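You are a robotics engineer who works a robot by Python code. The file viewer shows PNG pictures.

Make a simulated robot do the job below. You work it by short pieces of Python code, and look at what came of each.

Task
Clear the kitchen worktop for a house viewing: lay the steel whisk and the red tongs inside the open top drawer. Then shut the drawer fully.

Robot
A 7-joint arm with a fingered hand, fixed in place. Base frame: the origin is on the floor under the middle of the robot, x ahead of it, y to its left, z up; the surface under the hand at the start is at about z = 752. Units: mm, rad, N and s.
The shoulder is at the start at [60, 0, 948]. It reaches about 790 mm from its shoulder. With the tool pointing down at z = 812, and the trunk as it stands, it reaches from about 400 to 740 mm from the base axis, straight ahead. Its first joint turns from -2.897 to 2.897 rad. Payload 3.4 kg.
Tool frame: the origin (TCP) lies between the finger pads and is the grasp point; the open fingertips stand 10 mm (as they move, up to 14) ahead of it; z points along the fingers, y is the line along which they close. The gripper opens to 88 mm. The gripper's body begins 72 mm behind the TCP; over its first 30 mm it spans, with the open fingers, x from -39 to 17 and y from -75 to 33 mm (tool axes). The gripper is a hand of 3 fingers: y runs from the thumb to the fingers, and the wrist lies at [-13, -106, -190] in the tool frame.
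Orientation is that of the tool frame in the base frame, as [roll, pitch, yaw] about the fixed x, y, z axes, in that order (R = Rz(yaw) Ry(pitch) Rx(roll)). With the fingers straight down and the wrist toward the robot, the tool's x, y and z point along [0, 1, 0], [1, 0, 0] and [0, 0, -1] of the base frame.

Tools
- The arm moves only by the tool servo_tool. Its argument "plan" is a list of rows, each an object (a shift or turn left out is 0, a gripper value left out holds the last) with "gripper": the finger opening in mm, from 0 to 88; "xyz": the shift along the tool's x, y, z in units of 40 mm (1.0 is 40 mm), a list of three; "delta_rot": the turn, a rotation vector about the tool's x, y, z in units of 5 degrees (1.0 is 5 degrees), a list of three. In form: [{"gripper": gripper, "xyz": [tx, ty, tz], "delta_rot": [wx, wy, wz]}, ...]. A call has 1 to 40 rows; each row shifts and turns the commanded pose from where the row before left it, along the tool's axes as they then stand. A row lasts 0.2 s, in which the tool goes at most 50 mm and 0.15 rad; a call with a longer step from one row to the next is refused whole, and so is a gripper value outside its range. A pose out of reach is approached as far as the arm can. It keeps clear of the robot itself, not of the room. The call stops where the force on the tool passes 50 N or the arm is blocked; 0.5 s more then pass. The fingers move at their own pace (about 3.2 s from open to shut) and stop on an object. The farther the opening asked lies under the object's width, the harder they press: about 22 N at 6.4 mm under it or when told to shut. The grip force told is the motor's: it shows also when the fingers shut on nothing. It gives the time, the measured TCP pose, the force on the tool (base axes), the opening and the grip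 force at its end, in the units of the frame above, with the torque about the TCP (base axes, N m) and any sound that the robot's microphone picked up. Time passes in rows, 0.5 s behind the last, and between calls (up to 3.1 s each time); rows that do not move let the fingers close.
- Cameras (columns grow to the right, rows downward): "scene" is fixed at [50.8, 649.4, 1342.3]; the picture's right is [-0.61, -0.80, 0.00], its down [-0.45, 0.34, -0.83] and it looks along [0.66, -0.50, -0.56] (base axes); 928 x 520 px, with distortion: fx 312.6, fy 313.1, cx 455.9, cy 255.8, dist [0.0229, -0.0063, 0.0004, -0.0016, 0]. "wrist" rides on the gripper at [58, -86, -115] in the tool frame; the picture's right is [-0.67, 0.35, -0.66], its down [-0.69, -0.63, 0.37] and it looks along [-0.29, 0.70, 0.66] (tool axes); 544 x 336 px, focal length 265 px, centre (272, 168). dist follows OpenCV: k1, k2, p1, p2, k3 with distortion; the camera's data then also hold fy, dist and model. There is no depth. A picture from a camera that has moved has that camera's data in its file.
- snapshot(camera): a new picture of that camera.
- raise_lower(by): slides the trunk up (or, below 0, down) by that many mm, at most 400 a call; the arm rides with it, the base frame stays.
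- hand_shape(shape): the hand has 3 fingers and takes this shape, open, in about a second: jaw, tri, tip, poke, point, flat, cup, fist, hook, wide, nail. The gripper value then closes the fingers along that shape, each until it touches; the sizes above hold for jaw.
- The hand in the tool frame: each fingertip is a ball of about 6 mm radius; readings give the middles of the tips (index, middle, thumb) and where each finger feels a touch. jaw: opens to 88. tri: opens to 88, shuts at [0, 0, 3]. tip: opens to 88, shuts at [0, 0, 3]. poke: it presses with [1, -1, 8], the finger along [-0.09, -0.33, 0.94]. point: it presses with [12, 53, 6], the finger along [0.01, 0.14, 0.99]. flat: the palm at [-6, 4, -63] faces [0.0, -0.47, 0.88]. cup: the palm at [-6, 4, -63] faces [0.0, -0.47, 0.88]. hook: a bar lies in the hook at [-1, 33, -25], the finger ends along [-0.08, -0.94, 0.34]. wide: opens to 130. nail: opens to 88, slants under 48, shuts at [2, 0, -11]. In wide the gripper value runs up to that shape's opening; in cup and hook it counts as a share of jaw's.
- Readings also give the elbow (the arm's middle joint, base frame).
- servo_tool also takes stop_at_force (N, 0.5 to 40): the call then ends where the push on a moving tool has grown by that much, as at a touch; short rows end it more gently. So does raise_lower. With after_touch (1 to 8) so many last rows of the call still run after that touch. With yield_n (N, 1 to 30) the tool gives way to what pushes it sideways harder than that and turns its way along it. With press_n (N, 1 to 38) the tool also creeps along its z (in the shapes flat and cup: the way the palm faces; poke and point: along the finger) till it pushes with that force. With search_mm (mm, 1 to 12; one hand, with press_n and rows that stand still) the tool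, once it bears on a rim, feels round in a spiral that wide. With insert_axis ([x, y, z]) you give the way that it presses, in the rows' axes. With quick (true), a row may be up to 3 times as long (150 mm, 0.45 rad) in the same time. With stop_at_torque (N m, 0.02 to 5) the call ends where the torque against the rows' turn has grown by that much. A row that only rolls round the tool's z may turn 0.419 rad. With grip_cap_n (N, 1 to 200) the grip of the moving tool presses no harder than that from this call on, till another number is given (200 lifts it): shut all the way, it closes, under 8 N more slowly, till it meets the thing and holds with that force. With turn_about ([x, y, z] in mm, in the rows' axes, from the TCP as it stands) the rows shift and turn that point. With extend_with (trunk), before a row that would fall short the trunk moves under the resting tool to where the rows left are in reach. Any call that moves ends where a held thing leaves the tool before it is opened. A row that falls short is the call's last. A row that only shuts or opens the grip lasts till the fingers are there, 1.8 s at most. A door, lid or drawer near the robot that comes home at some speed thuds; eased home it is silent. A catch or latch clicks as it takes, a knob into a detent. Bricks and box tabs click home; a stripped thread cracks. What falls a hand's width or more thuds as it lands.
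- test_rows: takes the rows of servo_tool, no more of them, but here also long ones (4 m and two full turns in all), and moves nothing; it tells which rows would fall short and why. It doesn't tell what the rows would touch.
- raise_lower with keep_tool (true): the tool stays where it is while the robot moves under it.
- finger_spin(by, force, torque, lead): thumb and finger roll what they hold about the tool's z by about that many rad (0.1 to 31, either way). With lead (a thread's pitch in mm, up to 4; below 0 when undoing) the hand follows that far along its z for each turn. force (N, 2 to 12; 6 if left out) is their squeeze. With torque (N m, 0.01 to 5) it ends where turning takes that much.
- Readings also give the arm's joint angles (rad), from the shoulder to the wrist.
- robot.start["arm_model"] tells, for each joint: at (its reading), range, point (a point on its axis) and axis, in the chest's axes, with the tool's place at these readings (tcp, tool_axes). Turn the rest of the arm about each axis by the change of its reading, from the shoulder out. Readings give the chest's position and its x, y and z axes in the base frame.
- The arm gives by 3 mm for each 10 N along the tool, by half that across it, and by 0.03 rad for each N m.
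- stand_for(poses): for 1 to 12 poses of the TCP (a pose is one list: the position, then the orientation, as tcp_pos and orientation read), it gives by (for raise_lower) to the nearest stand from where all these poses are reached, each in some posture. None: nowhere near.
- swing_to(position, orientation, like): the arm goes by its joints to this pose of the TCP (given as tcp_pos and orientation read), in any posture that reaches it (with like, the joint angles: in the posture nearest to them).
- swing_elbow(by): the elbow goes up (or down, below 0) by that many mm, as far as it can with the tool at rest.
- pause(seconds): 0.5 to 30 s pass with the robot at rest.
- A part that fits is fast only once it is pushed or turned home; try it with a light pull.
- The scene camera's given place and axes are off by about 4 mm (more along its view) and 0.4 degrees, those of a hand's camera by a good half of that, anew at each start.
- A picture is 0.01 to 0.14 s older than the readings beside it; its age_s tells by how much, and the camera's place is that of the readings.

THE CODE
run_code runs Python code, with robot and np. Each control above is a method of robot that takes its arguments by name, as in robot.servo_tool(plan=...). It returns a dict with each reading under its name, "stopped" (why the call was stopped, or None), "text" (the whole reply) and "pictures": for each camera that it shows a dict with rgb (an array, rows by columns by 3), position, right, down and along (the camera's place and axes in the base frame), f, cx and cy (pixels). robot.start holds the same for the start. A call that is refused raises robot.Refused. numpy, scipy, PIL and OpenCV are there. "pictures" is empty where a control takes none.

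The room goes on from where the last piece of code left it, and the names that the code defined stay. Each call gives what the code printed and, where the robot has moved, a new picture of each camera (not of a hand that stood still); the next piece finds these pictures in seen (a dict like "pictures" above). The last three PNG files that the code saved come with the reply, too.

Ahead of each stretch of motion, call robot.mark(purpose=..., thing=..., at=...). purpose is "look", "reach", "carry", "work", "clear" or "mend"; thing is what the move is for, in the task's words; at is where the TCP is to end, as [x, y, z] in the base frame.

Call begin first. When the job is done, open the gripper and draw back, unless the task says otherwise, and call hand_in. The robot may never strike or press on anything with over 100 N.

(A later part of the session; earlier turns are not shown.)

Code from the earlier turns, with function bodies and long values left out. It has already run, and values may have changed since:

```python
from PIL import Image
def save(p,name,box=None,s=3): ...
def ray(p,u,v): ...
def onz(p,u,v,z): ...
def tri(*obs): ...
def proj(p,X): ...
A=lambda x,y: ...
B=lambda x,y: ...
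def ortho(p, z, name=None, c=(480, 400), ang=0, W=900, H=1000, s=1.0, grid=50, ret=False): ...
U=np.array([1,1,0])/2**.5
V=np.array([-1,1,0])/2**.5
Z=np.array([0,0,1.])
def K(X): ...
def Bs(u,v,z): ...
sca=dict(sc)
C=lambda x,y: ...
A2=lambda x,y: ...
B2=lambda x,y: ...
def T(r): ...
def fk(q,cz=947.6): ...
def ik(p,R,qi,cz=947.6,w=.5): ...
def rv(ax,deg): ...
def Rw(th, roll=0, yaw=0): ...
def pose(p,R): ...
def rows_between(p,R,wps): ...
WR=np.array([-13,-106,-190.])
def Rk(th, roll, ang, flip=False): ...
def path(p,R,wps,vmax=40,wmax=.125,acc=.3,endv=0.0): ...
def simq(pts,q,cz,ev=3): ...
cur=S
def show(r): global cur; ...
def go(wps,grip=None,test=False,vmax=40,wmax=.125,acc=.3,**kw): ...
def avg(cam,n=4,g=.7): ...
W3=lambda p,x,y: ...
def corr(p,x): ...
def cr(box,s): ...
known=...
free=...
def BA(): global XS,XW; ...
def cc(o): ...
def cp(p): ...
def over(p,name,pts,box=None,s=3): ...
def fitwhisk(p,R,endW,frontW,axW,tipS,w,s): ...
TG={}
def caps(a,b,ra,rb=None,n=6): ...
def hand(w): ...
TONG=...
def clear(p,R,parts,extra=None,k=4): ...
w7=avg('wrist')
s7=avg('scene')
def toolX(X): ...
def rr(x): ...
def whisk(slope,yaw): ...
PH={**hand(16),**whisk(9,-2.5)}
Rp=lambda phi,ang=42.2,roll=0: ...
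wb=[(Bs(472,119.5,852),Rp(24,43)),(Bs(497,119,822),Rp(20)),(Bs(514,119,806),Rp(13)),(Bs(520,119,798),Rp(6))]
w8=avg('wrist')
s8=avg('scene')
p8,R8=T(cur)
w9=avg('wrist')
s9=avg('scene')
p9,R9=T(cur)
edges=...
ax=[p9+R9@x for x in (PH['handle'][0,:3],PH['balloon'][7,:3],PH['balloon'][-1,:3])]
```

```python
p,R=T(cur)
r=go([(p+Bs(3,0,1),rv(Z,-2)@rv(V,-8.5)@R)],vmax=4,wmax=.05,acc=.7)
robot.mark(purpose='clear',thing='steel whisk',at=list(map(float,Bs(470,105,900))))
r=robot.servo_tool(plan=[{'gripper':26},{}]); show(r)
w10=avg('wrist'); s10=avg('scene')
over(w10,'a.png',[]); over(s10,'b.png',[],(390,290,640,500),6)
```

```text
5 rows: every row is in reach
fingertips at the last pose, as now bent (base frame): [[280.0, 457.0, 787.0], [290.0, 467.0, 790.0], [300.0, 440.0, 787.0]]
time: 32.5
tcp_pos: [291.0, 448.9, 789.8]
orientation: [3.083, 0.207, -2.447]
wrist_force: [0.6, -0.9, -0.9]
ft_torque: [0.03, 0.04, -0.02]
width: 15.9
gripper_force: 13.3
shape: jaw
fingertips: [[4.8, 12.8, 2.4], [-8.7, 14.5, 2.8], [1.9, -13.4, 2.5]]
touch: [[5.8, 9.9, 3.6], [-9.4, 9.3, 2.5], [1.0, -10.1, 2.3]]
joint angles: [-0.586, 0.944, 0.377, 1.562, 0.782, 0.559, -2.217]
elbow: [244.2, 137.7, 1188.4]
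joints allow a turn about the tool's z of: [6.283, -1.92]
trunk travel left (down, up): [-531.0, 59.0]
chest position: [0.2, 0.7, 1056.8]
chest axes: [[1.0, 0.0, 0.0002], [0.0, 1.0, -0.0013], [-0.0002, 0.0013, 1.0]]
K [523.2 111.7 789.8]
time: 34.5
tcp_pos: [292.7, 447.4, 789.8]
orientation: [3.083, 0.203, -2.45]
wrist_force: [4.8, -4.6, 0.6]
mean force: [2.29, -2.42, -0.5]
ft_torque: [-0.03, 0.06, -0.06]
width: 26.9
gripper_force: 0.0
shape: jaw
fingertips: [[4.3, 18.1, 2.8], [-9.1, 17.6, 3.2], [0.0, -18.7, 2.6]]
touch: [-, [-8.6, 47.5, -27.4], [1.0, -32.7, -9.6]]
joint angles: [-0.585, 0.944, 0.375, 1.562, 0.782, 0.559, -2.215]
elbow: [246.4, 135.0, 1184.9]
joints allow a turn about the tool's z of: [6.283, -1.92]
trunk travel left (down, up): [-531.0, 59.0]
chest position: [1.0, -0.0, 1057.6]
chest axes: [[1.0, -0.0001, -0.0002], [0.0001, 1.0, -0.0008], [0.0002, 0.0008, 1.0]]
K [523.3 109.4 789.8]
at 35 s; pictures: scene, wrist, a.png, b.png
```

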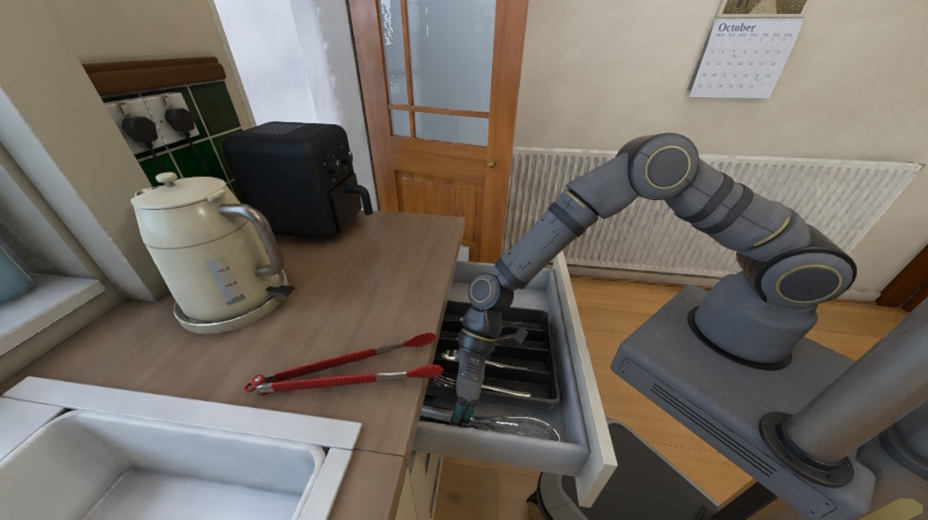

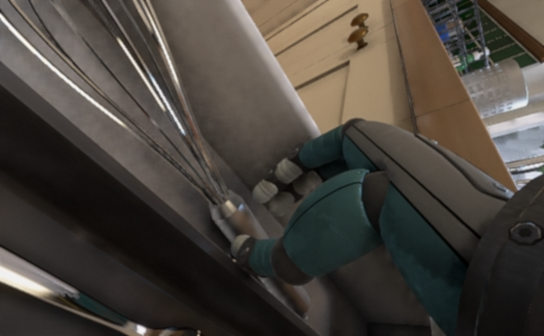

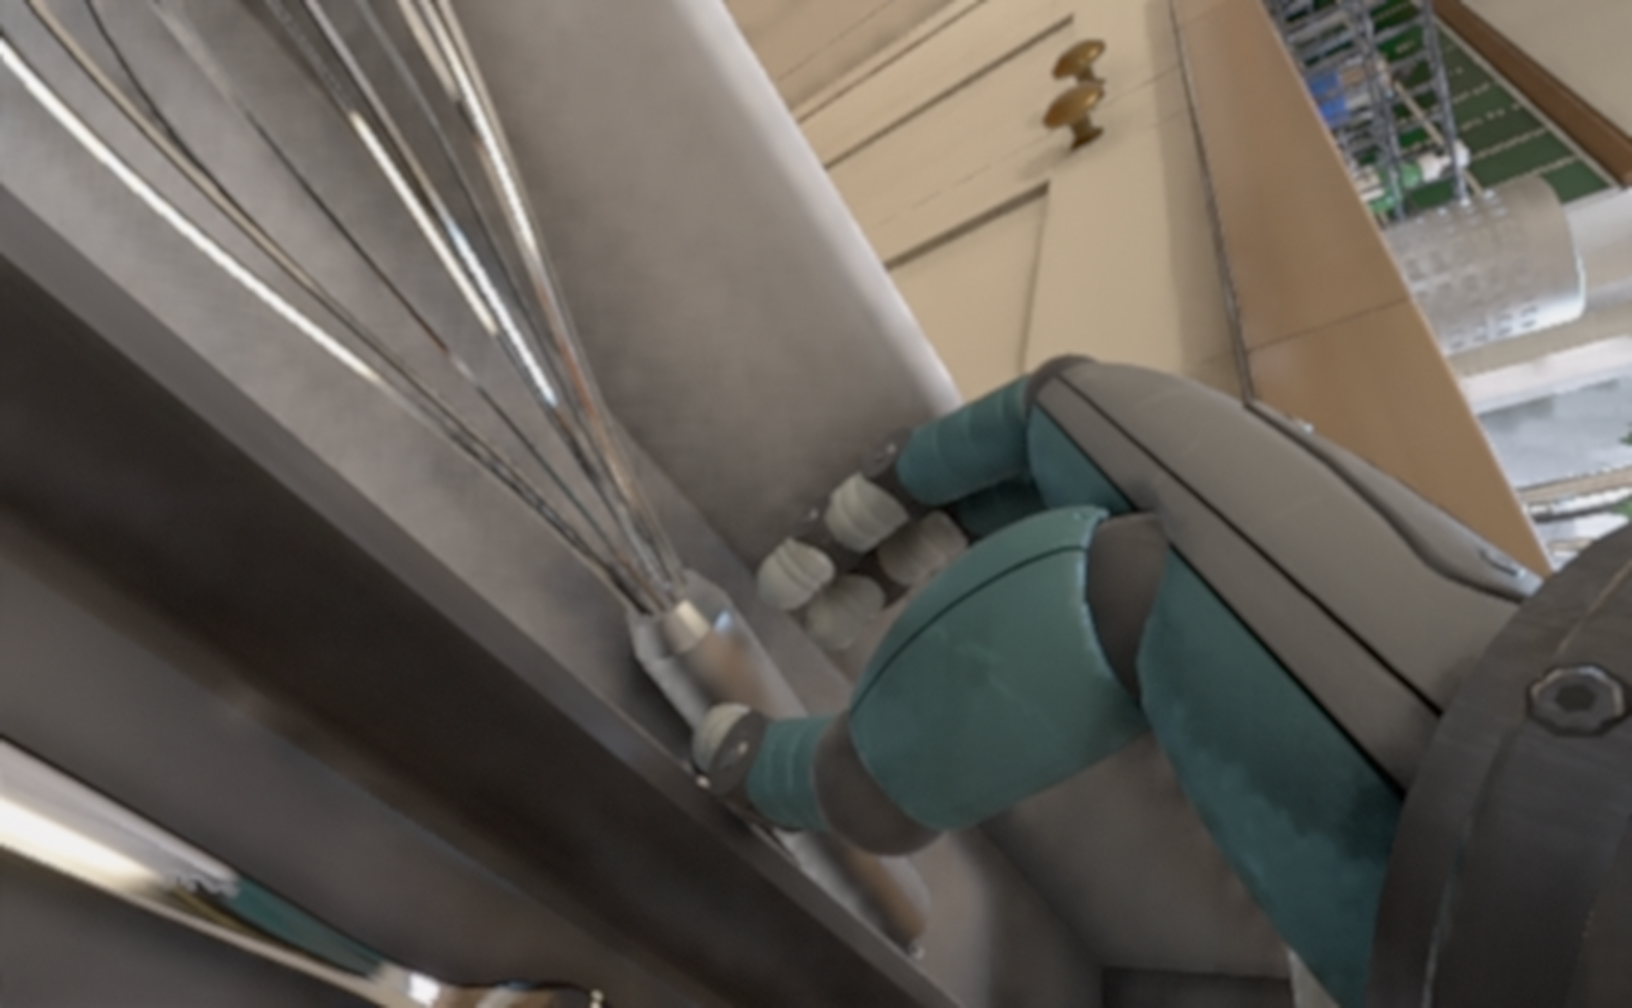

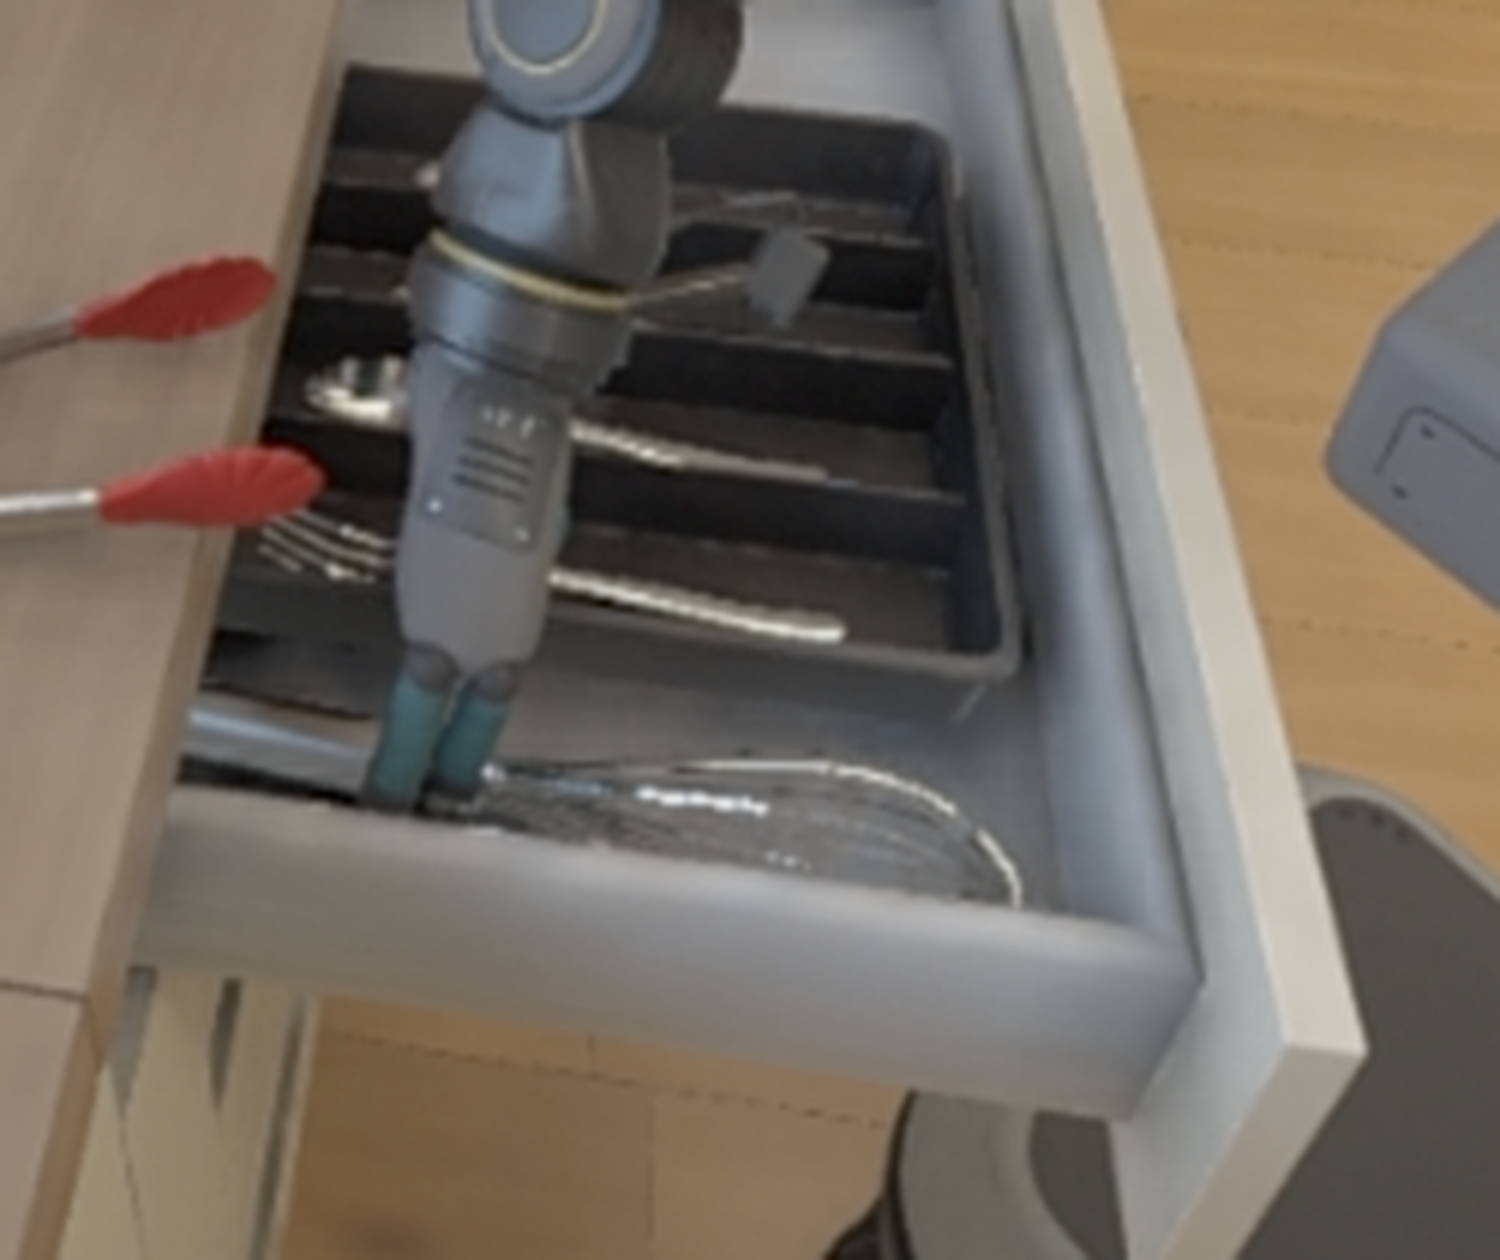

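```python
tm=(TG['ftip']+TG['ntip'])/2; td=TG['hinge']-tm; td[2]=0; td/=np.linalg.norm(td); tang=45+np.degrees(np.arctan2(td[1],td[0])); print(tang)
SH=np.array([60.8,1,1058.5])
for s in (110,120,130,140):
    for th in range(15,45):
        p=Bs(*(tm+s*td)); R=Rk(th,0,tang,True)
        if np.linalg.norm(p+R@WR-SH)<568: print(s,th,p.round());break
pt=Bs(*(tm+125*td)); Rt=Rk(28,0,tang,True); tdb=Bs(*td)
ptpre=pt-32*tdb+68*Z
p,R=T(cur)
wc=[(Bs(510,106,835),R),(Bs(490,105,930),Rk(10,0,30)),(Bs(520,110,1000),Rk(0,0,-10)),(Bs(590,120,1015),Rk(-12,0,-65)),(ptpre,Rt)]
pts=go(wc,test=True,vmax=42,wmax=.14)
for w in pts: print(K(w[0]),clear(w[0],w[1],hand(50),TONG,2))
q=simq(pts,cur['joint angles'],1058,4)
q=simq(path(ptpre,Rt,[(Bs(420,-228,900),Rk(8,0,48,True)),(Bs(470,-228,772),Rk(28,0,48,True))]),q,1058,4)
print(robot.test_rows(plan=rows_between(p,R,wc+[(pt,Rt),(ptpre,Rt),(Bs(420,-228,900),Rk(8,0,48,True)),(Bs(470,-228,772),Rk(28,0,48,True))]))['text'])
```

```text
65.37584612078254
110 23 [375. 570. 927.]
120 26 [379. 579. 927.]
130 30 [383. 589. 927.]
140 33 [387. 598. 927.]
26 rows: every row is in reach
fingertips at the last pose, as now bent (base frame): [[384.0, 555.0, 995.0], [379.0, 543.0, 989.0], [349.0, 566.0, 994.0]]
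[520.8 108.6 797.6] [(-6, 'thumb', 'tray'), (8, 'fing', 'Lwall')]
[514.8 106.9 817.2] [(12, 'fing', 'Lwall'), (13, 'thumb', 'tray')]
[506.5 105.7 849. ] [(24, 'fing', 'Lwall'), (32, 'palm', 'x')]
[496.7 105.2 889.4] [(36, 'fing', 'x'), (49, 'palm', 'x')]
[490.  105.  929.7] [(38, 'fing', 'x'), (71, 'fing', 'top')]
[492.7 105.5 954.7] [(38, 'fing', 'x'), (75, 'fing', 'top')]
[497.9 106.4 971.3] [(40, 'fing', 'x'), (79, 'fing', 'top')]
[504.2 107.4 983.6] [(43, 'fing', 'x'), (82, 'fing', 'top')]
[511.2 108.6 992.8] [(47, 'fing', 'x'), (85, 'fing', 'top')]
[518.6 109.8 999.2] [(50, 'fing', 'x'), (86, 'fing', 'top')]
[ 526.6  111.  1003.1] [(52, 'fing', 'x'), (85, 'thumb', 'x')]
[ 535.6  112.2 1006.4] [(54, 'fing', 'x'), (81, 'thumb', 'x')]
[ 545.2  113.6 1009.1] [(57, 'fing', 'x'), (77, 'thumb', 'x')]
[ 555.3  114.9 1011.4] [(62, 'fing', 'x'), (73, 'thumb', 'x')]
[ 565.8  116.3 1013.1] [(65, 'fing', 'x'), (69, 'thumb', 'x')]
[ 576.4  117.9 1014.4] [(65, 'fing', 'x'), (66, 'thumb', 'x')]
[ 587.3  119.5 1015. ] [(64, 'thumb', 'x'), (66, 'fing', 'x')]
[ 598.1  121.4 1014.6] [(63, 'thumb', 'x'), (66, 'fing', 'x')]
[ 608.4  123.3 1013.1] [(63, 'thumb', 'x'), (64, 'fing', 'x')]
[ 618.2  125.2 1010.6] [(60, 'fing', 'x'), (62, 'thumb', 'x')]
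[ 627.6  127.1 1007.3] [(56, 'fing', 'x'), (61, 'thumb', 'x')]
[ 636.3  128.9 1003.5] [(52, 'fing', 'x'), (56, 'thumb', 'x')]
[ 643.1  130.4 1000.2] [(49, 'fing', 'x'), (53, 'thumb', 'x')]
[648.  131.5 997.5] [(45, 'fing', 'x'), (49, 'thumb', 'x')]
[651.  132.2 995.8] [(43, 'fing', 'x'), (47, 'thumb', 'x')]
[652.3 132.5 995. ] [(42, 'fing', 'x'), (47, 'thumb', 'x')]
0 [520.8 108.6 797.6] [-0.58  0.92  0.38  1.58  0.78  0.56 -2.21] 0.0 elb [ 244.  134. 1191.]
4 [490.  105.  929.7] [-0.66  0.44  0.3   1.81  0.73  0.63 -1.78] 0.0 elb [ 166.   92. 1281.]
8 [511.2 108.6 992.8] [-0.88  0.31  0.11  1.74  0.53  0.58 -0.97] 0.0 elb [ 130.   87. 1296.]
12 [ 545.2  113.6 1009.1] [-1.2   0.35 -0.19  1.64  0.23  0.52 -0.11] 0.0 elb [ 112.  110. 1291.]
16 [ 587.3  119.5 1015. ] [-1.52  0.53 -0.54  1.45  0.04  0.59  0.69] 0.0 elb [  88.  155. 1268.]
20 [ 627.6  127.1 1007.3] [-1.66  0.82 -0.8   1.19  0.04  0.77  1.37] 0.0 elb [  67.  207. 1219.]
24 [651.  132.2 995.8] [-1.64  1.05 -0.9   0.92  0.07  0.97  1.79] 0.0 elb [  72.  236. 1171.]
25 [652.3 132.5 995. ] [-1.64  1.06 -0.9   0.9   0.07  0.99  1.82] 0.0 elb [  73.  238. 1167.]
0 [647.2 126.4 995. ] [-1.65  1.04 -0.91  0.95  0.07  0.98  1.81] 0.0 elb [  69.  235. 1173.]
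4 [568.4  25.1 991.5] [-1.82  0.75 -1.02  1.5  -0.03  0.86  1.7 ] 0.0 elb [  42.  191. 1236.]
8 [ 482.5 -105.2  974.3] [-1.88  0.54 -1.2   1.91 -0.16  0.74  1.6 ] 0.0 elb [  48.  147. 1275.]
12 [ 420.5 -226.8  908.8] [-1.56  0.58 -1.14  2.11 -0.15  0.45  1.48] 0.0 elb [  94.  152. 1269.]
16 [ 461.4 -228.   788.9] [-1.33  0.98 -0.84  2.09  0.09 -0.12  1.7 ] 0.0 elb [ 140.  216. 1184.]
18 [ 470. -228.  772.] [-1.31  1.06 -0.81  2.06  0.13 -0.19  1.74] 0.0 elb [ 146.  223. 1166.]
every row is in reach
fingertips at the last pose, as now bent (base frame): [[510.0, 166.0, 772.0], [502.0, 157.0, 765.0], [480.0, 187.0, 770.0]]
at 35 s; pictures: scene, wrist
```

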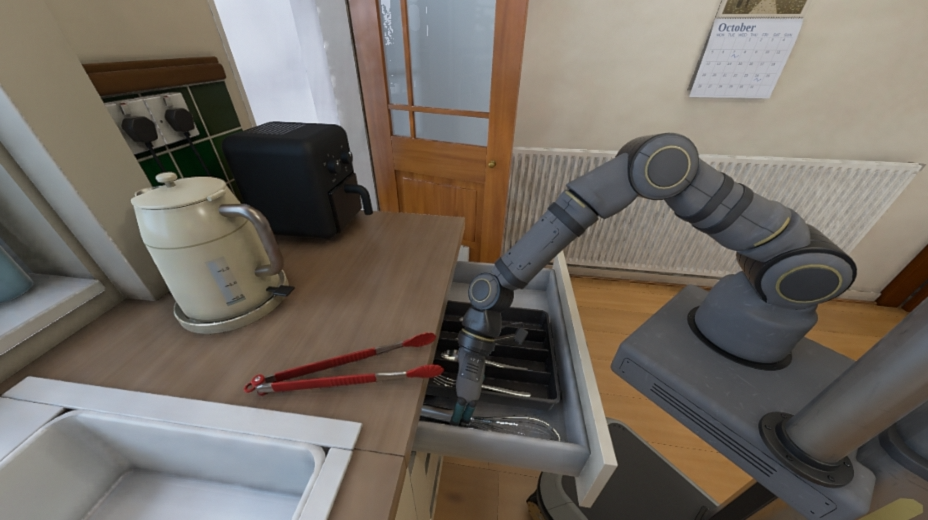

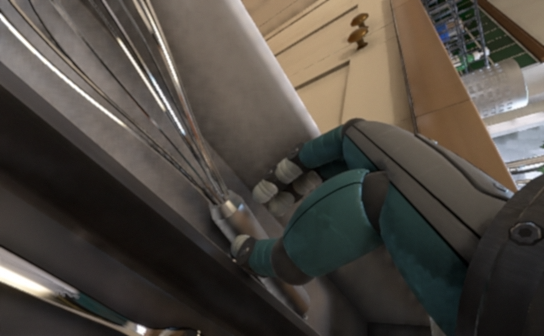

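```python
p,R=T(cur)
pts=path(p,R,wc,42,.14,.25); pts[4][2]=70
robot.mark(purpose='reach',thing='red tongs',at=list(map(float,pt)))
r=robot.servo_tool(plan=rows_between(p,R,pts)); show(r)
w11=avg('wrist'); s11=avg('scene'); p11,R11=T(cur)
tp=[Bs(*TG[k]) for k in TG]
over(w11,'a.png',tp); over(s11,'b.png',[],(230,230,640,500),4)
```

```text
time: 40.3
tcp_pos: [365.1, 555.3, 996.9]
orientation: [3.138, -0.493, 1.147]
wrist_force: [-0.3, 0.6, 1.1]
ft_torque: [-0.03, 0.0, 0.0]
width: 70.3
gripper_force: 0.0
shape: jaw
fingertips: [[5.6, 40.8, 3.9], [-9.6, 40.0, 3.6], [0.2, -42.7, 2.6]]
joint angles: [-1.632, 1.035, -0.869, 0.913, 0.028, 0.979, 1.831]
elbow: [70.8, 235.8, 1171.9]
joints allow a turn about the tool's z of: [0.175, -2.967]
trunk travel left (down, up): [-531.0, 59.0]
chest position: [-0.8, 1.2, 1058.5]
chest axes: [[1.0, 0.0, 0.0006], [0.0, 1.0, -0.0016], [-0.0006, 0.0016, 1.0]]
K [650.8 134.5 996.9]
at 40 s; pictures: scene, wrist, a.png, b.png
```

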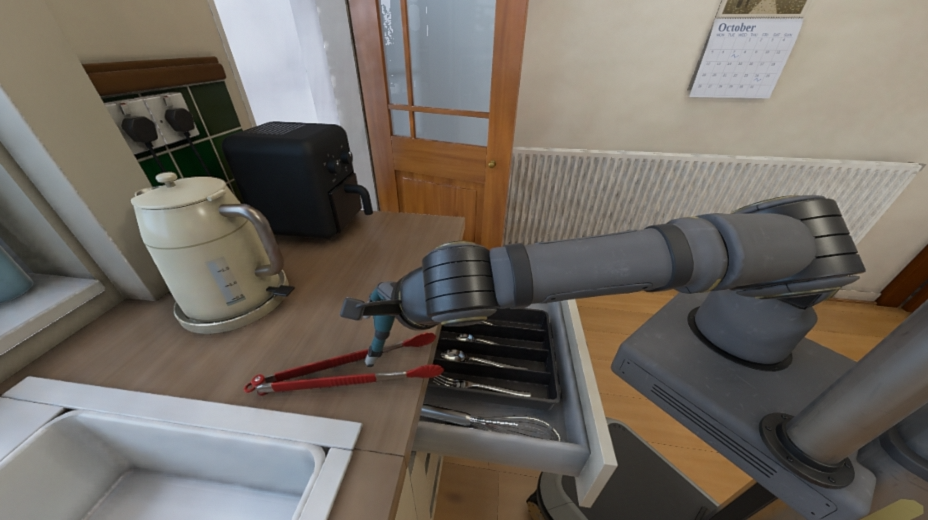

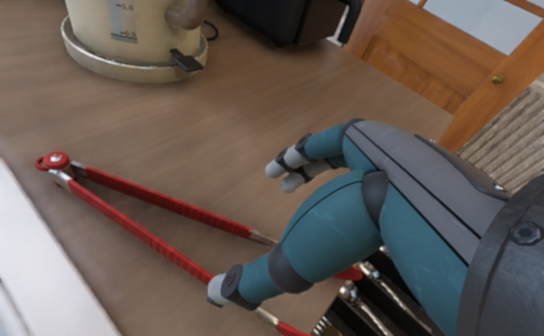

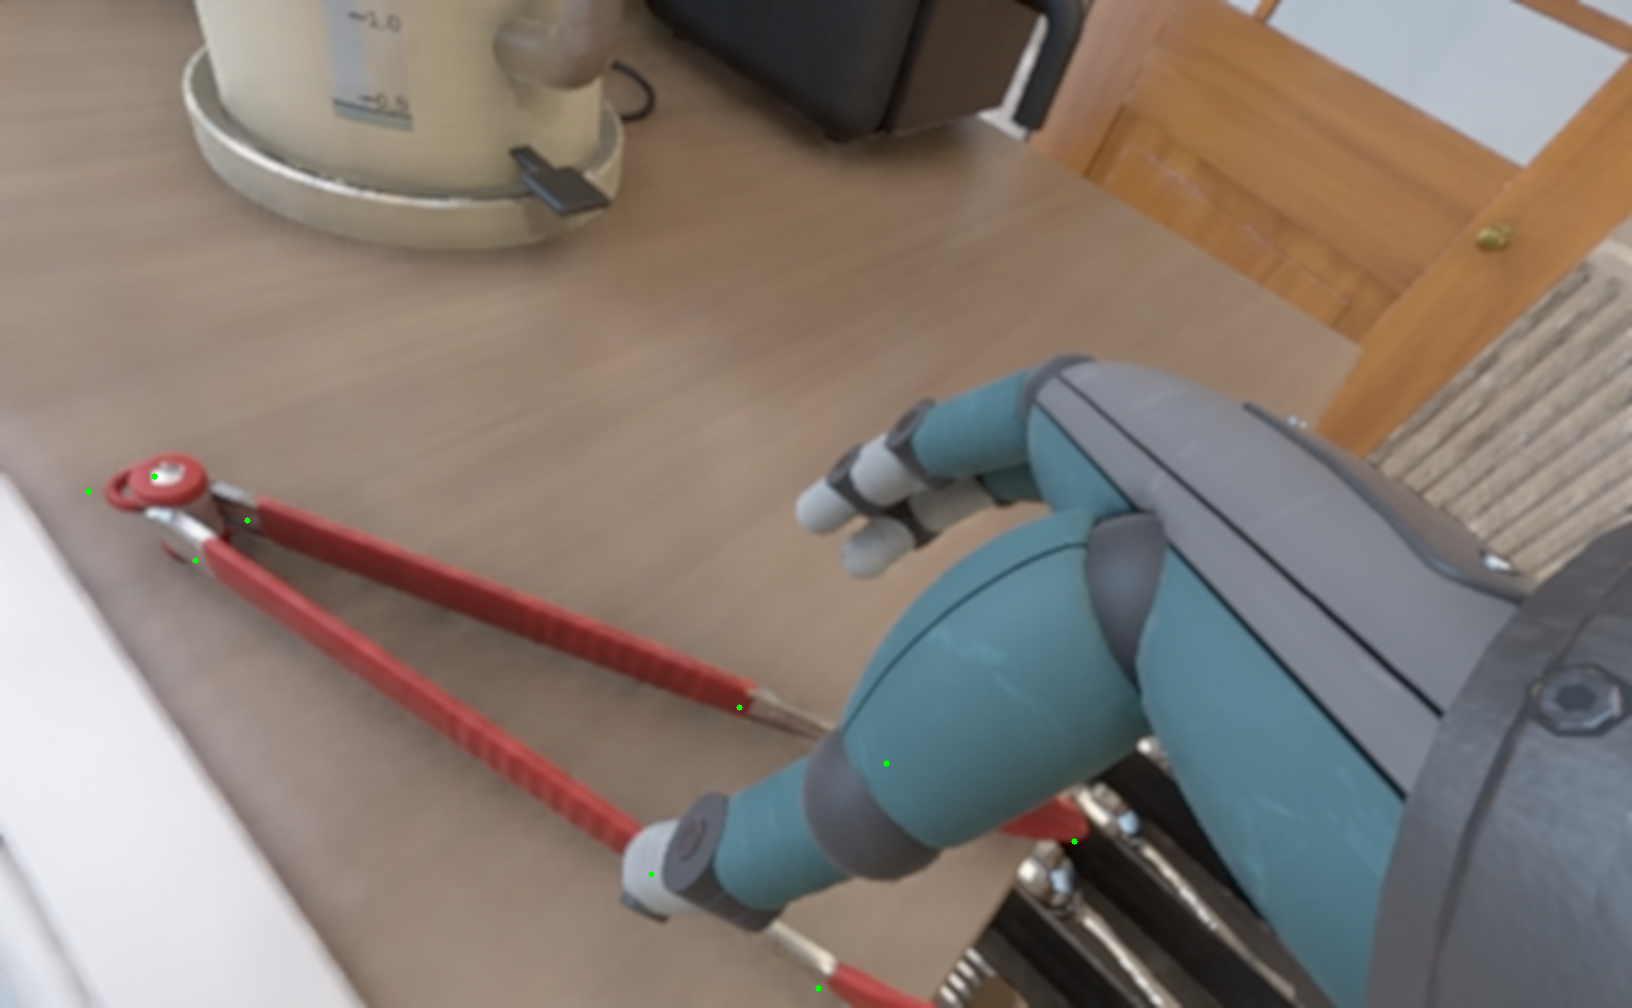

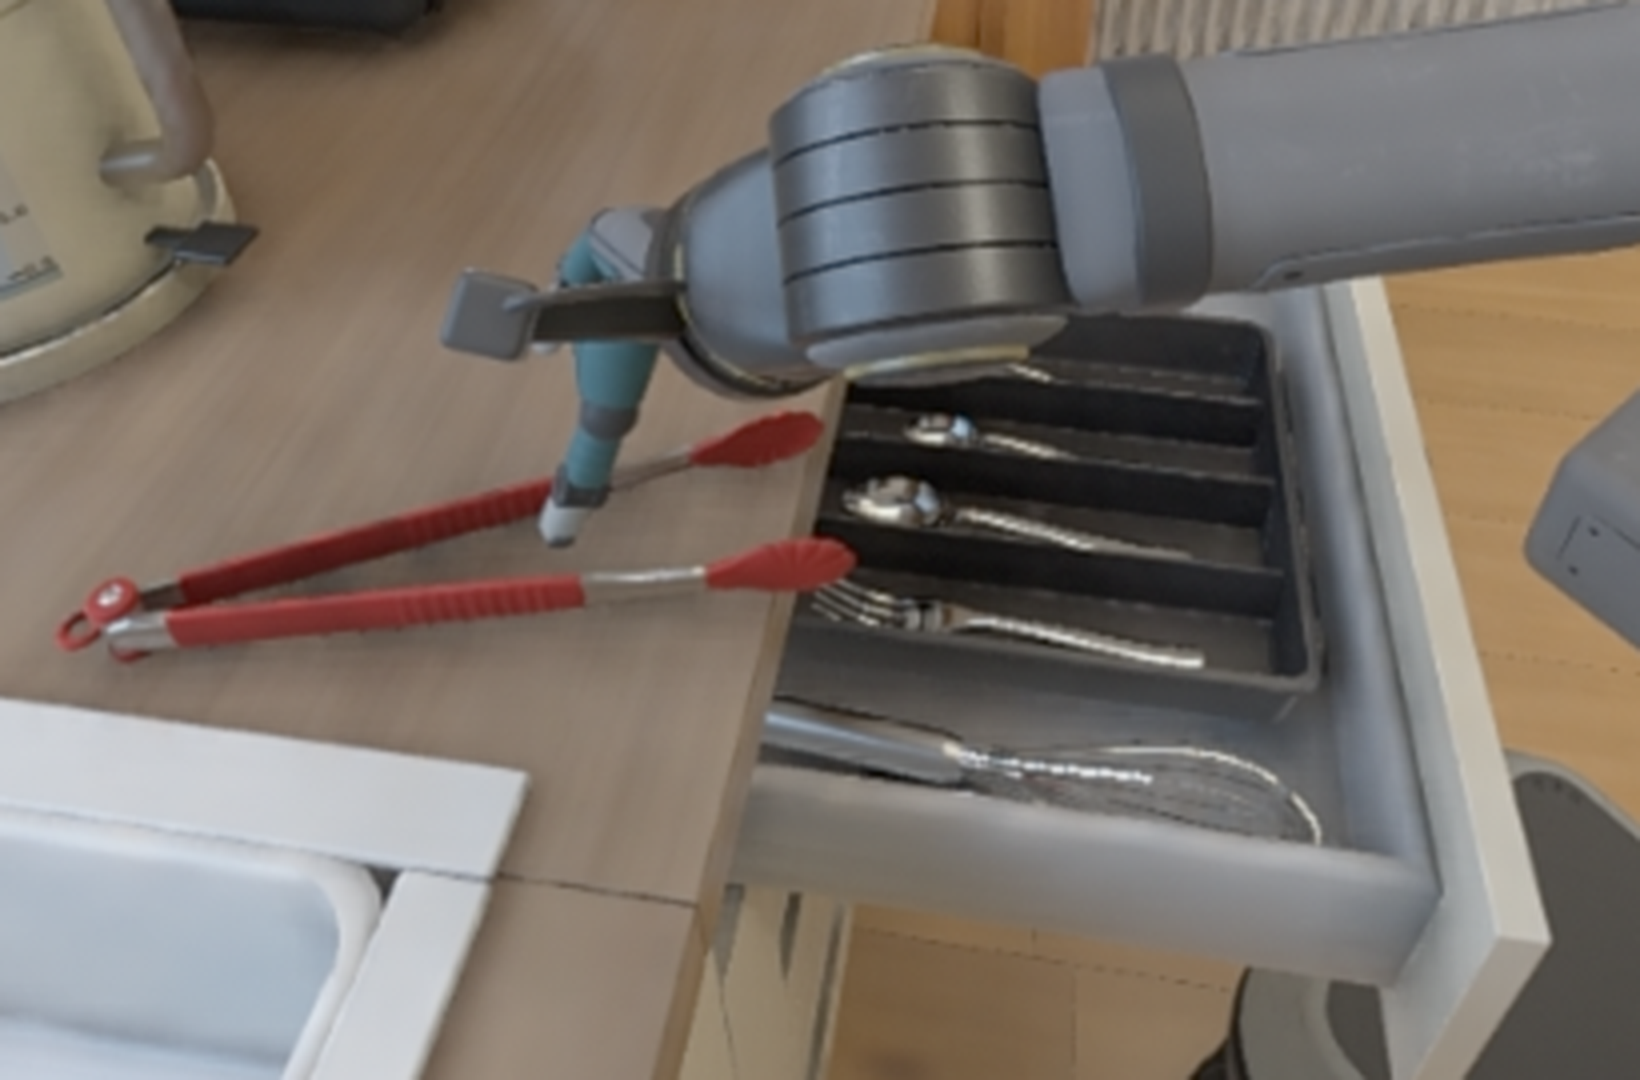

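```python
for n,a,b,z in [('ring',(55,425),(106,492),926),('hinge',(137,352),(167,473),940),('ftip',(1205,98),(1088,830),927),('nneck',(1030,328),(832,973),927),('fge',(843,187),(752,701),927),('fge top',(838,165),(756,683),936),('fge bot',(846,207),(748,719),918),('fgs',(242,345),(262,516),927),('ngs',(226,404),(212,560),927)]:
    t=tri(cc(C(*a)),cc(W3(w11,*b))); print(n,K(t[0]),t[1],'wrist only',K(onz(*cc(W3(w11,*b)),z)),'scene only',K(onz(*cc(C(*a)),z)))
Sc=cr((230,230),4)
print('thumb px',(proj(cp(s11),p11+R11@cur['fingertips'][2])[0]-(230,230)+.5)*4)
print('corner',K(onz(*cc(W3(w11,1362,346)),910)))
ang=np.radians(tang)
c0=(pt@tdb,pt@np.cross(Z,tdb)); print(c0)
Image.fromarray(np.hstack([ortho(cp(p),927,None,c0,ang,340,160,3,grid=20) for p in (sca,w11)])).save('a.png')
```

```text
ring [832.1 199.3 918.5] [0.4, 0.4] wrist only [823.9 199.9 926. ] scene only [826.6 203.  926. ]
hinge [814.  187.5 934.5] [0.3, 0.3] wrist only [808.9 188.  940. ] scene only [809.3 190.8 940. ]
ftip [576.9  67.2 928.5] [2.4, 2.4] wrist only [575.8  63.1 927. ] scene only [577.4  69.2 927. ]
nneck [606.6 142.5 922.1] [1.7, 1.7] wrist only [605.8 142.8 927. ] scene only [606.2 147.3 927. ]
fge [669.1 106.2 919.9] [1.6, 1.6] wrist only [666.2 108.8 927. ] scene only [667.2 112.8 927. ]
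fge top [670.5 104.4 926.2] [1.3, 1.3] wrist only [667.2 108.8 936. ] scene only [667.3 112.9 936. ]
fge bot [666.8 110.  917. ] [2.1, 2.1] wrist only [665.1 109.  918. ] scene only [667.8 112.3 918. ]
fgs [801.9 173.2 918.8] [0.2, 0.2] wrist only [794.9 174.7 927. ] scene only [795.7 178.2 927. ]
ngs [794.8 189.2 919.2] [0.4, 0.4] wrist only [787.6 190.2 927. ] scene only [789.7 193.2 927. ]
thumb px [575.49281323 515.1860044 ]
corner [ 585.  -401.3  910. ]
(np.float64(689.5935510203401), np.float64(-102.91813322365776))
at 40 s; pictures: a.png
```

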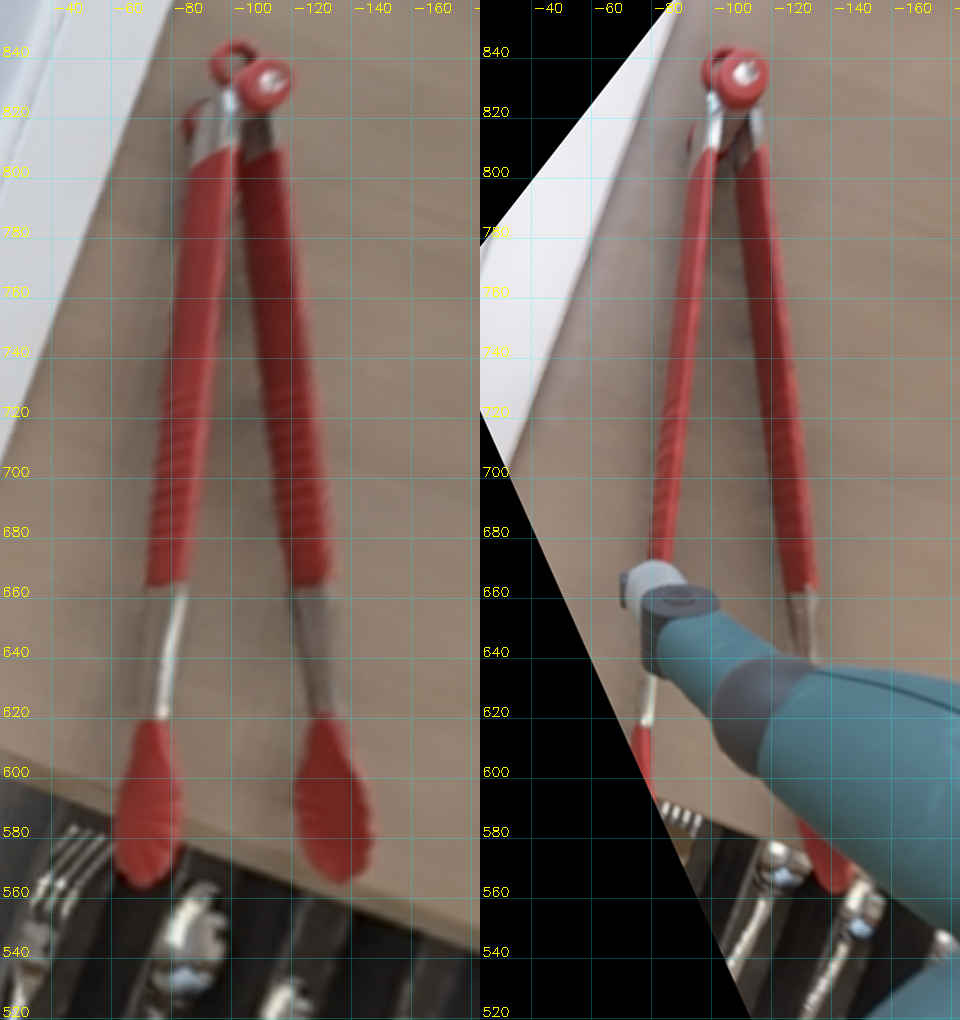

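```python
known.append((p11+R11@np.array(cur['fingertips'][2]),Sc(s11,561,524),1))
known.append((p11+R11@np.array(cur['fingertips'][0]),W3(w11,820,511),2))
known.append((p11+R11@np.array(cur['fingertips'][1]),W3(w11,864,555),2))
S7=cr((390,290),5)
free.update({'ring':[C(55,425),W3(w11,106,492)],'hinge':[C(137,352),W3(w11,167,473)],'nneck':[C(1030,328),W3(w11,832,975)],'fge':[C(843,187),W3(w11,752,701)],'fgs':[C(242,345),W3(w11,262,516)],'ngs':[C(226,404),W3(w11,212,560)],'ftip':[C(1205,98),W3(w11,1088,830)],
 'pc1':[W3(w7,470,243),S7(s7,1075,875)],'pc2':[W3(w7,416,198),S7(s7,1141,877)],'wf':[W3(w7,722,593),S7(s7,698,478)]})
free['corner'].append(W3(w11,1362,346)); free['fry'].append(W3(w11,1028,126))
BA()
```

```text
[ 2.79 -0.92  8.27 -0.42 -0.15 -0.56] [ 0.18 -2.12  1.09 -0.05  0.   -0.04]
[ 0.3 -0.6  0.4  0.6 -0.8  0.9 -0.6  0.7  0.1  0.2 -0.8 -1.5 -0.4 -1.4
  0.4 -0.7  0.2  0.3 -0.8 -0.   0.8 -0.2  1.2  0.3  1.1  0.8 -0.5  0.3
  0.2  0.   0.2  0.1 -0.5 -1.   0.   0.3 -0.1 -0.1  0.2  1.3 -0.5 -0.1
  0.4  0.3  0.1  0.1  0.  -0.1 -0.1 -0.1 -0.   0.1  0.1  0.   0.  -0.1
 -0.1 -0.  -0.   0.1 -0.4 -0.3 -0.1  0.3  0.6  0.2  0.1 -0.1 -0.3 -0.3
  0.2  0.3 -0.  -0.2 -0.2 -0.3  0.   0.2 -0.1  0.1  0.1 -0.  -0.   0.
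  0.   0.  -0.2 -0.3  0.   0.2  0.1  0.1 -0.  -0.1  0.2 -0.8 -0.3  0.2
  0.1  0.1  0.2 -0.1  0.   0.1  0.1 -0.1 -0.1 -0.1 -0.6 -0.1]
corner [696.6 129.  909.9] [ 583.8 -401.3  909.9]
hfront [706.8 316.1 929.1] [ 723.3 -276.3  929.1]
hend [820.2 320.9 919.9] [ 806.9 -353.   919.9]
tip [541.2 310.2 953.1] [ 602.  -163.3  953.1]
ffi [456.9  -5.1 868.5] [ 319.5 -326.7  868.5]
fork [243.  313.3 759.6] [393.4  49.7 759.6]
wood [413.1 143.8 768.1] [ 393.8 -190.4  768.1]
side [438.3  23.5 829.7] [ 326.6 -293.3  829.7]
fry [797.1 373.8 953.9] [ 828.  -299.3  953.9]
ring [442.  723.6 924.7] [824.2 199.1 924.7]
hinge [437.2 702.7 941.4] [806.1 187.7 941.4]
nneck [327.5 528.1 924.4] [605.  141.9 924.4]
fge [395.4 546.9 924.2] [666.3 107.1 924.2]
fgs [437.9 684.4 927. ] [793.6 174.3 927. ]
ngs [422.6 690.6 926.4] [787.1 189.5 926.4]
ftip [362.3 451.8 926.6] [575.6  63.3 926.6]
pc1 [ 85.7 363.2 864.1] [317.4 196.2 864.1]
pc2 [ 74.7 351.  867.1] [301.  195.4 867.1]
wf [212.7 382.  904.7] [420.5 119.7 904.7]
at 40 s; pictures: none, as the robot has not moved
```

```python
a=onz(*cc(W3(w11,540,785)),925); b=onz(*cc(W3(w11,645,662)),925); print(K(a),K(b),np.linalg.norm(a-b),a@tdb,b@tdb,(a+b)/2@np.cross(Z,tdb))
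pt=692*tdb+((a+b)/2@np.cross(Z,tdb))*np.cross(Z,tdb)+928*Z; Rt=Rk(28.5,0,67,True); print(K(pt),np.linalg.norm(pt+Rt@WR-SH))
robot.mark(purpose='reach',thing='red tongs',at=list(map(float,pt)))
r=go([(pt-7*tdb+24*Z,Rt),(pt,Rt)],grip=64,vmax=20,acc=.4)
w12=avg('wrist'); s12=avg('scene'); p12,R12=T(cur)
tips=[p12+R12@f for f in cur['fingertips']]; print([K(t) for t in tips])
over(w12,'a.png',tips); over(s12,'b.png',tips,(235,300,455,420),6)
```

```text
[684.4 163.7 925. ] [694.3 122.4 925. ] 42.41155042216458 698.536752844861 693.5293080138017 -105.90963818424662
[685.6 141.7 928. ] 563.9295938551253
7 rows: every row is in reach
fingertips at the last pose, as now bent (base frame): [[425.0, 576.0, 926.0], [420.0, 564.0, 920.0], [347.0, 604.0, 924.0]]
time: 42.3
tcp_pos: [384.1, 586.7, 926.2]
orientation: [-3.137, -0.501, 1.161]
wrist_force: [-0.1, 0.2, 0.2]
ft_torque: [-0.02, 0.01, -0.02]
width: 64.8
gripper_force: 0.0
shape: jaw
fingertips: [[5.8, 38.2, 4.1], [-10.2, 36.7, 3.2], [-0.6, -39.0, 2.9]]
joint angles: [-1.468, 1.285, -0.81, 0.6, 0.065, 0.99, 1.888]
elbow: [110.0, 251.6, 1105.5]
joints allow a turn about the tool's z of: [0.0, -2.618]
trunk travel left (down, up): [-531.0, 59.0]
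chest position: [-0.7, 1.2, 1058.5]
chest axes: [[1.0, 0.0, 0.0005], [0.0, 1.0, -0.0016], [-0.0005, 0.0016, 1.0]]
K [686.5 143.3 926.2]
[array([707.1, 110.4, 925.2]), array([693.1, 106.4, 918.3]), array([672.9, 179.8, 923.5])]
at 42 s; pictures: scene, wrist, a.png, b.png
```

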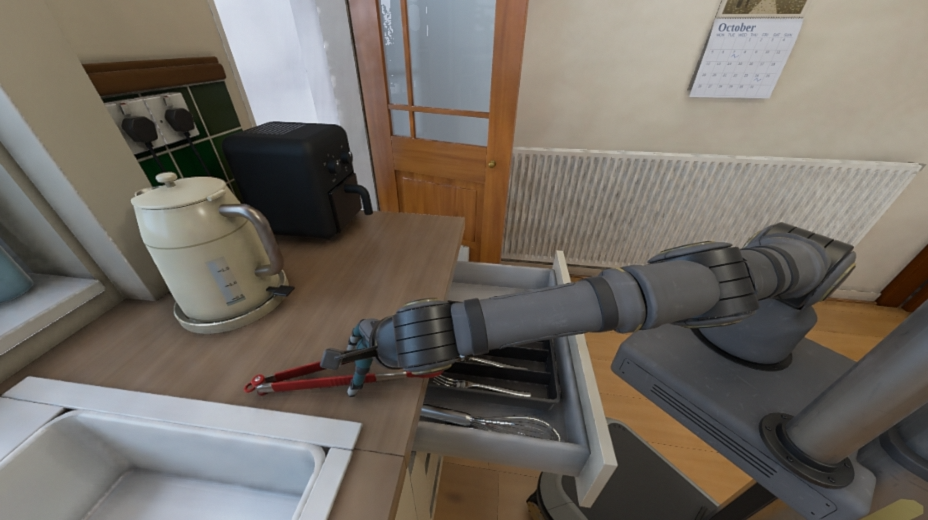

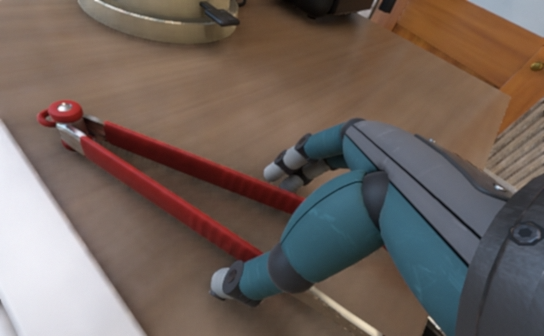

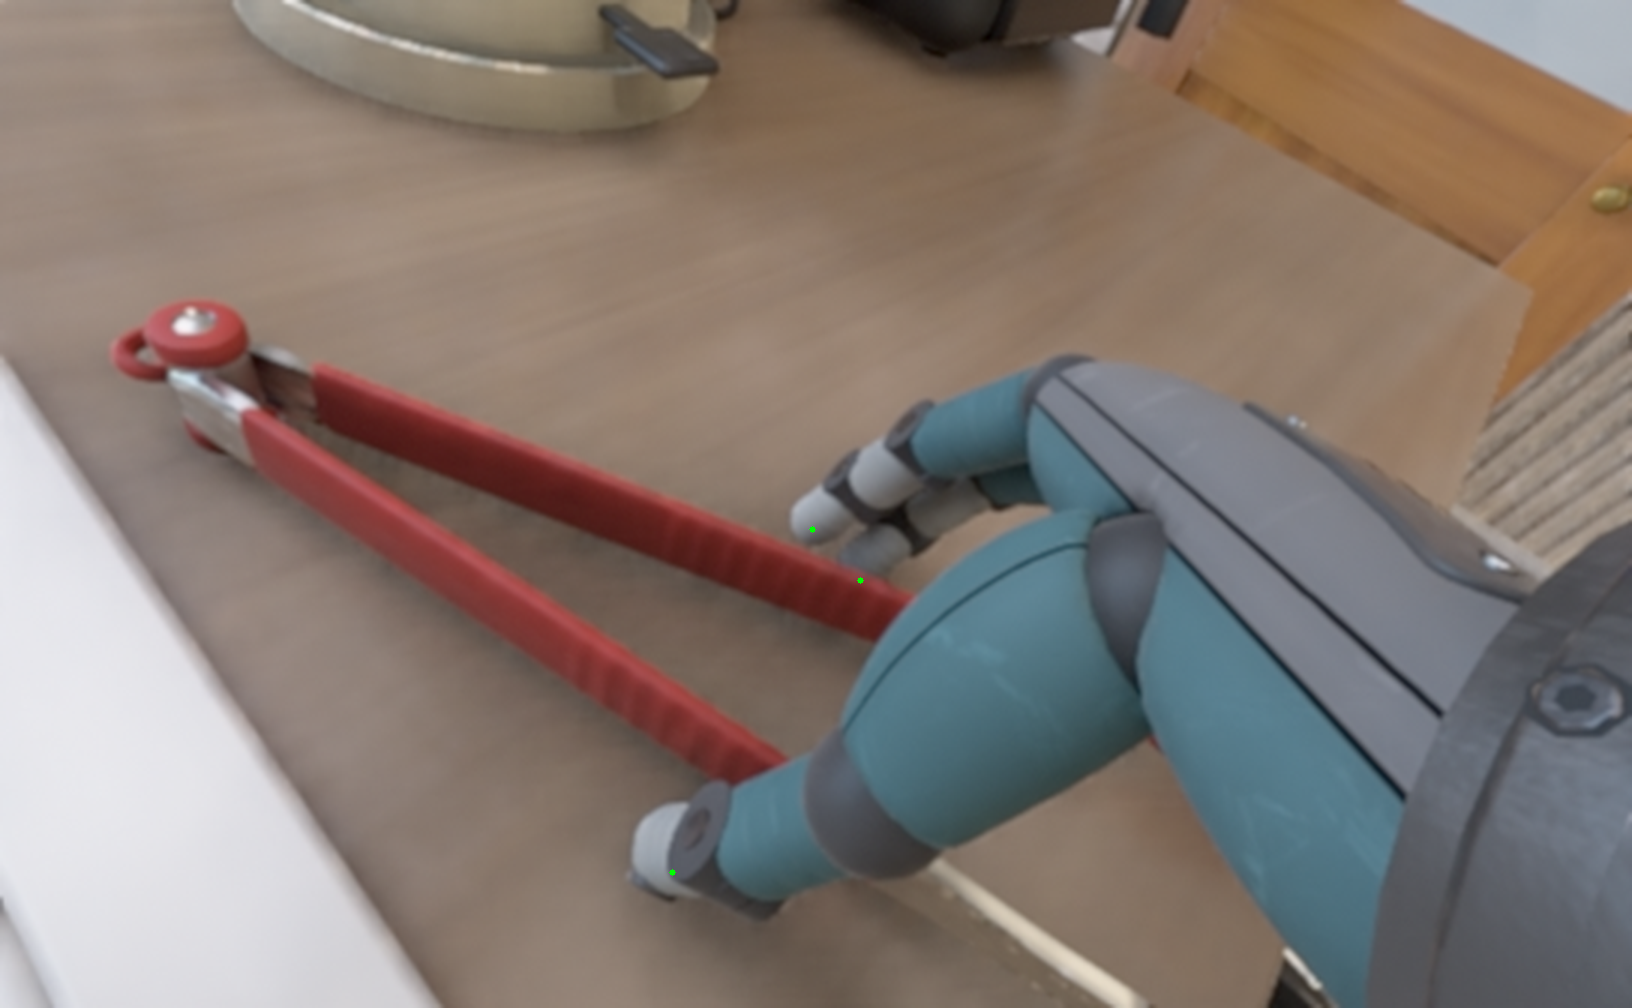

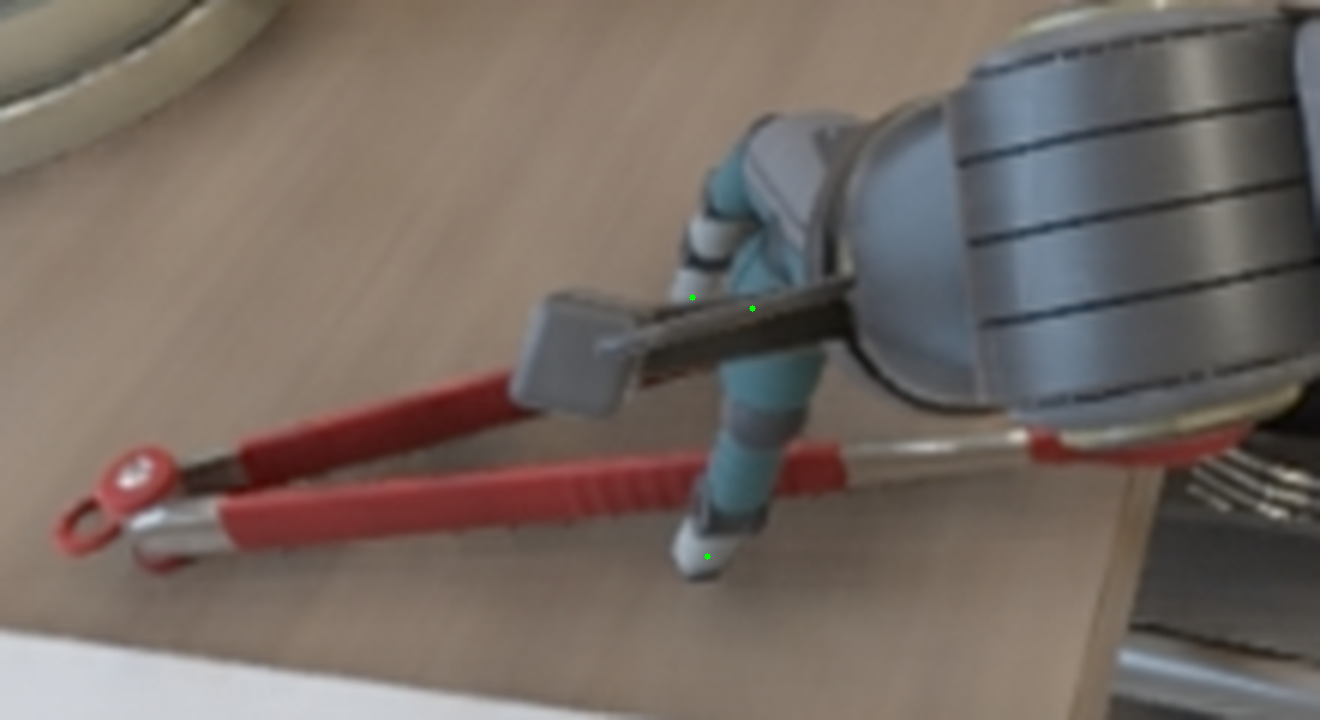

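```python
for n,px in [('ring',(112,352)),('hinge',(194,322)),('fgs',(318,393)),('ngs',(250,438))]:
    o=[cc(x) for x in free[n]]+[cc(W3(w12,*px))]; print(n,K(tri(*o)[0]),tri(*o)[1],K(tri(*o[1:])[0]))
n_=np.cross(Z,Bs(*(np.array([793.6,174.3,0])-[666.3,107.1,0]))); n_/=np.linalg.norm(n_); P_=Bs(666.3,107.1,0)
for px in [(800,548),(780,608),(330,367),(322,423)]:
    o,d=ray(*cc(W3(w12,*px))); print('far arm edge',K(o+d*((P_-o)@n_)/(d@n_)))
```

```text
ring [824.1 199.  925.4] [0.2, 0.6, 0.6] [817.8 199.5 930.9]
hinge [805.9 187.6 941.4] [0.6, 0.2, 0.5] [804.7 187.7 942.8]
fgs [793.5 174.1 927. ] [0.6, 0.3, 0.6] [791.4 174.5 929.5]
ngs [786.9 189.5 927.3] [0.3, 0.5, 0.7] [780.5 190.5 934.2]
far arm edge [700.7 125.3 936.5]
far arm edge [700.  124.9 915.4]
far arm edge [788.9 171.8 937. ]
far arm edge [793.7 174.3 919. ]
at 42 s; pictures: none, as the robot has not moved
```

```python
p,R=T(cur)
rows=rows_between(p,R,[(p+3.2*Z+1.0*R[:,1],R,37)])+[{'gripper':37},{},{},{}]
r=robot.servo_tool(plan=rows,grip_cap_n=16); show(r)
```

```text
time: 43.8
tcp_pos: [385.2, 585.7, 930.6]
orientation: [-3.137, -0.501, 1.161]
wrist_force: [-0.4, -0.6, 0.1]
mean force: [0.09, -0.03, -0.08]
ft_torque: [-0.03, 0.0, 0.01]
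width: 26.0
gripper_force: 2.1
shape: jaw
fingertips: [[4.6, 15.5, 2.6], [-9.2, 18.1, 2.9], [-1.0, -18.9, 2.1]]
touch: [[4.7, 12.7, 2.7], [-9.2, 12.6, 2.8], [0.1, -15.0, 2.3]]
joint angles: [-1.463, 1.283, -0.808, 0.593, 0.065, 0.995, 1.883]
elbow: [110.3, 251.3, 1109.8]
joints allow a turn about the tool's z of: [0.0, -2.618]
trunk travel left (down, up): [-531.0, 59.0]
chest position: [-0.6, 1.3, 1058.5]
chest axes: [[1.0, 0.0, 0.0005], [0.0, 1.0, -0.0017], [-0.0005, 0.0017, 1.0]]
K [686.5 141.8 930.6]
at 44 s; pictures: scene, wrist
```

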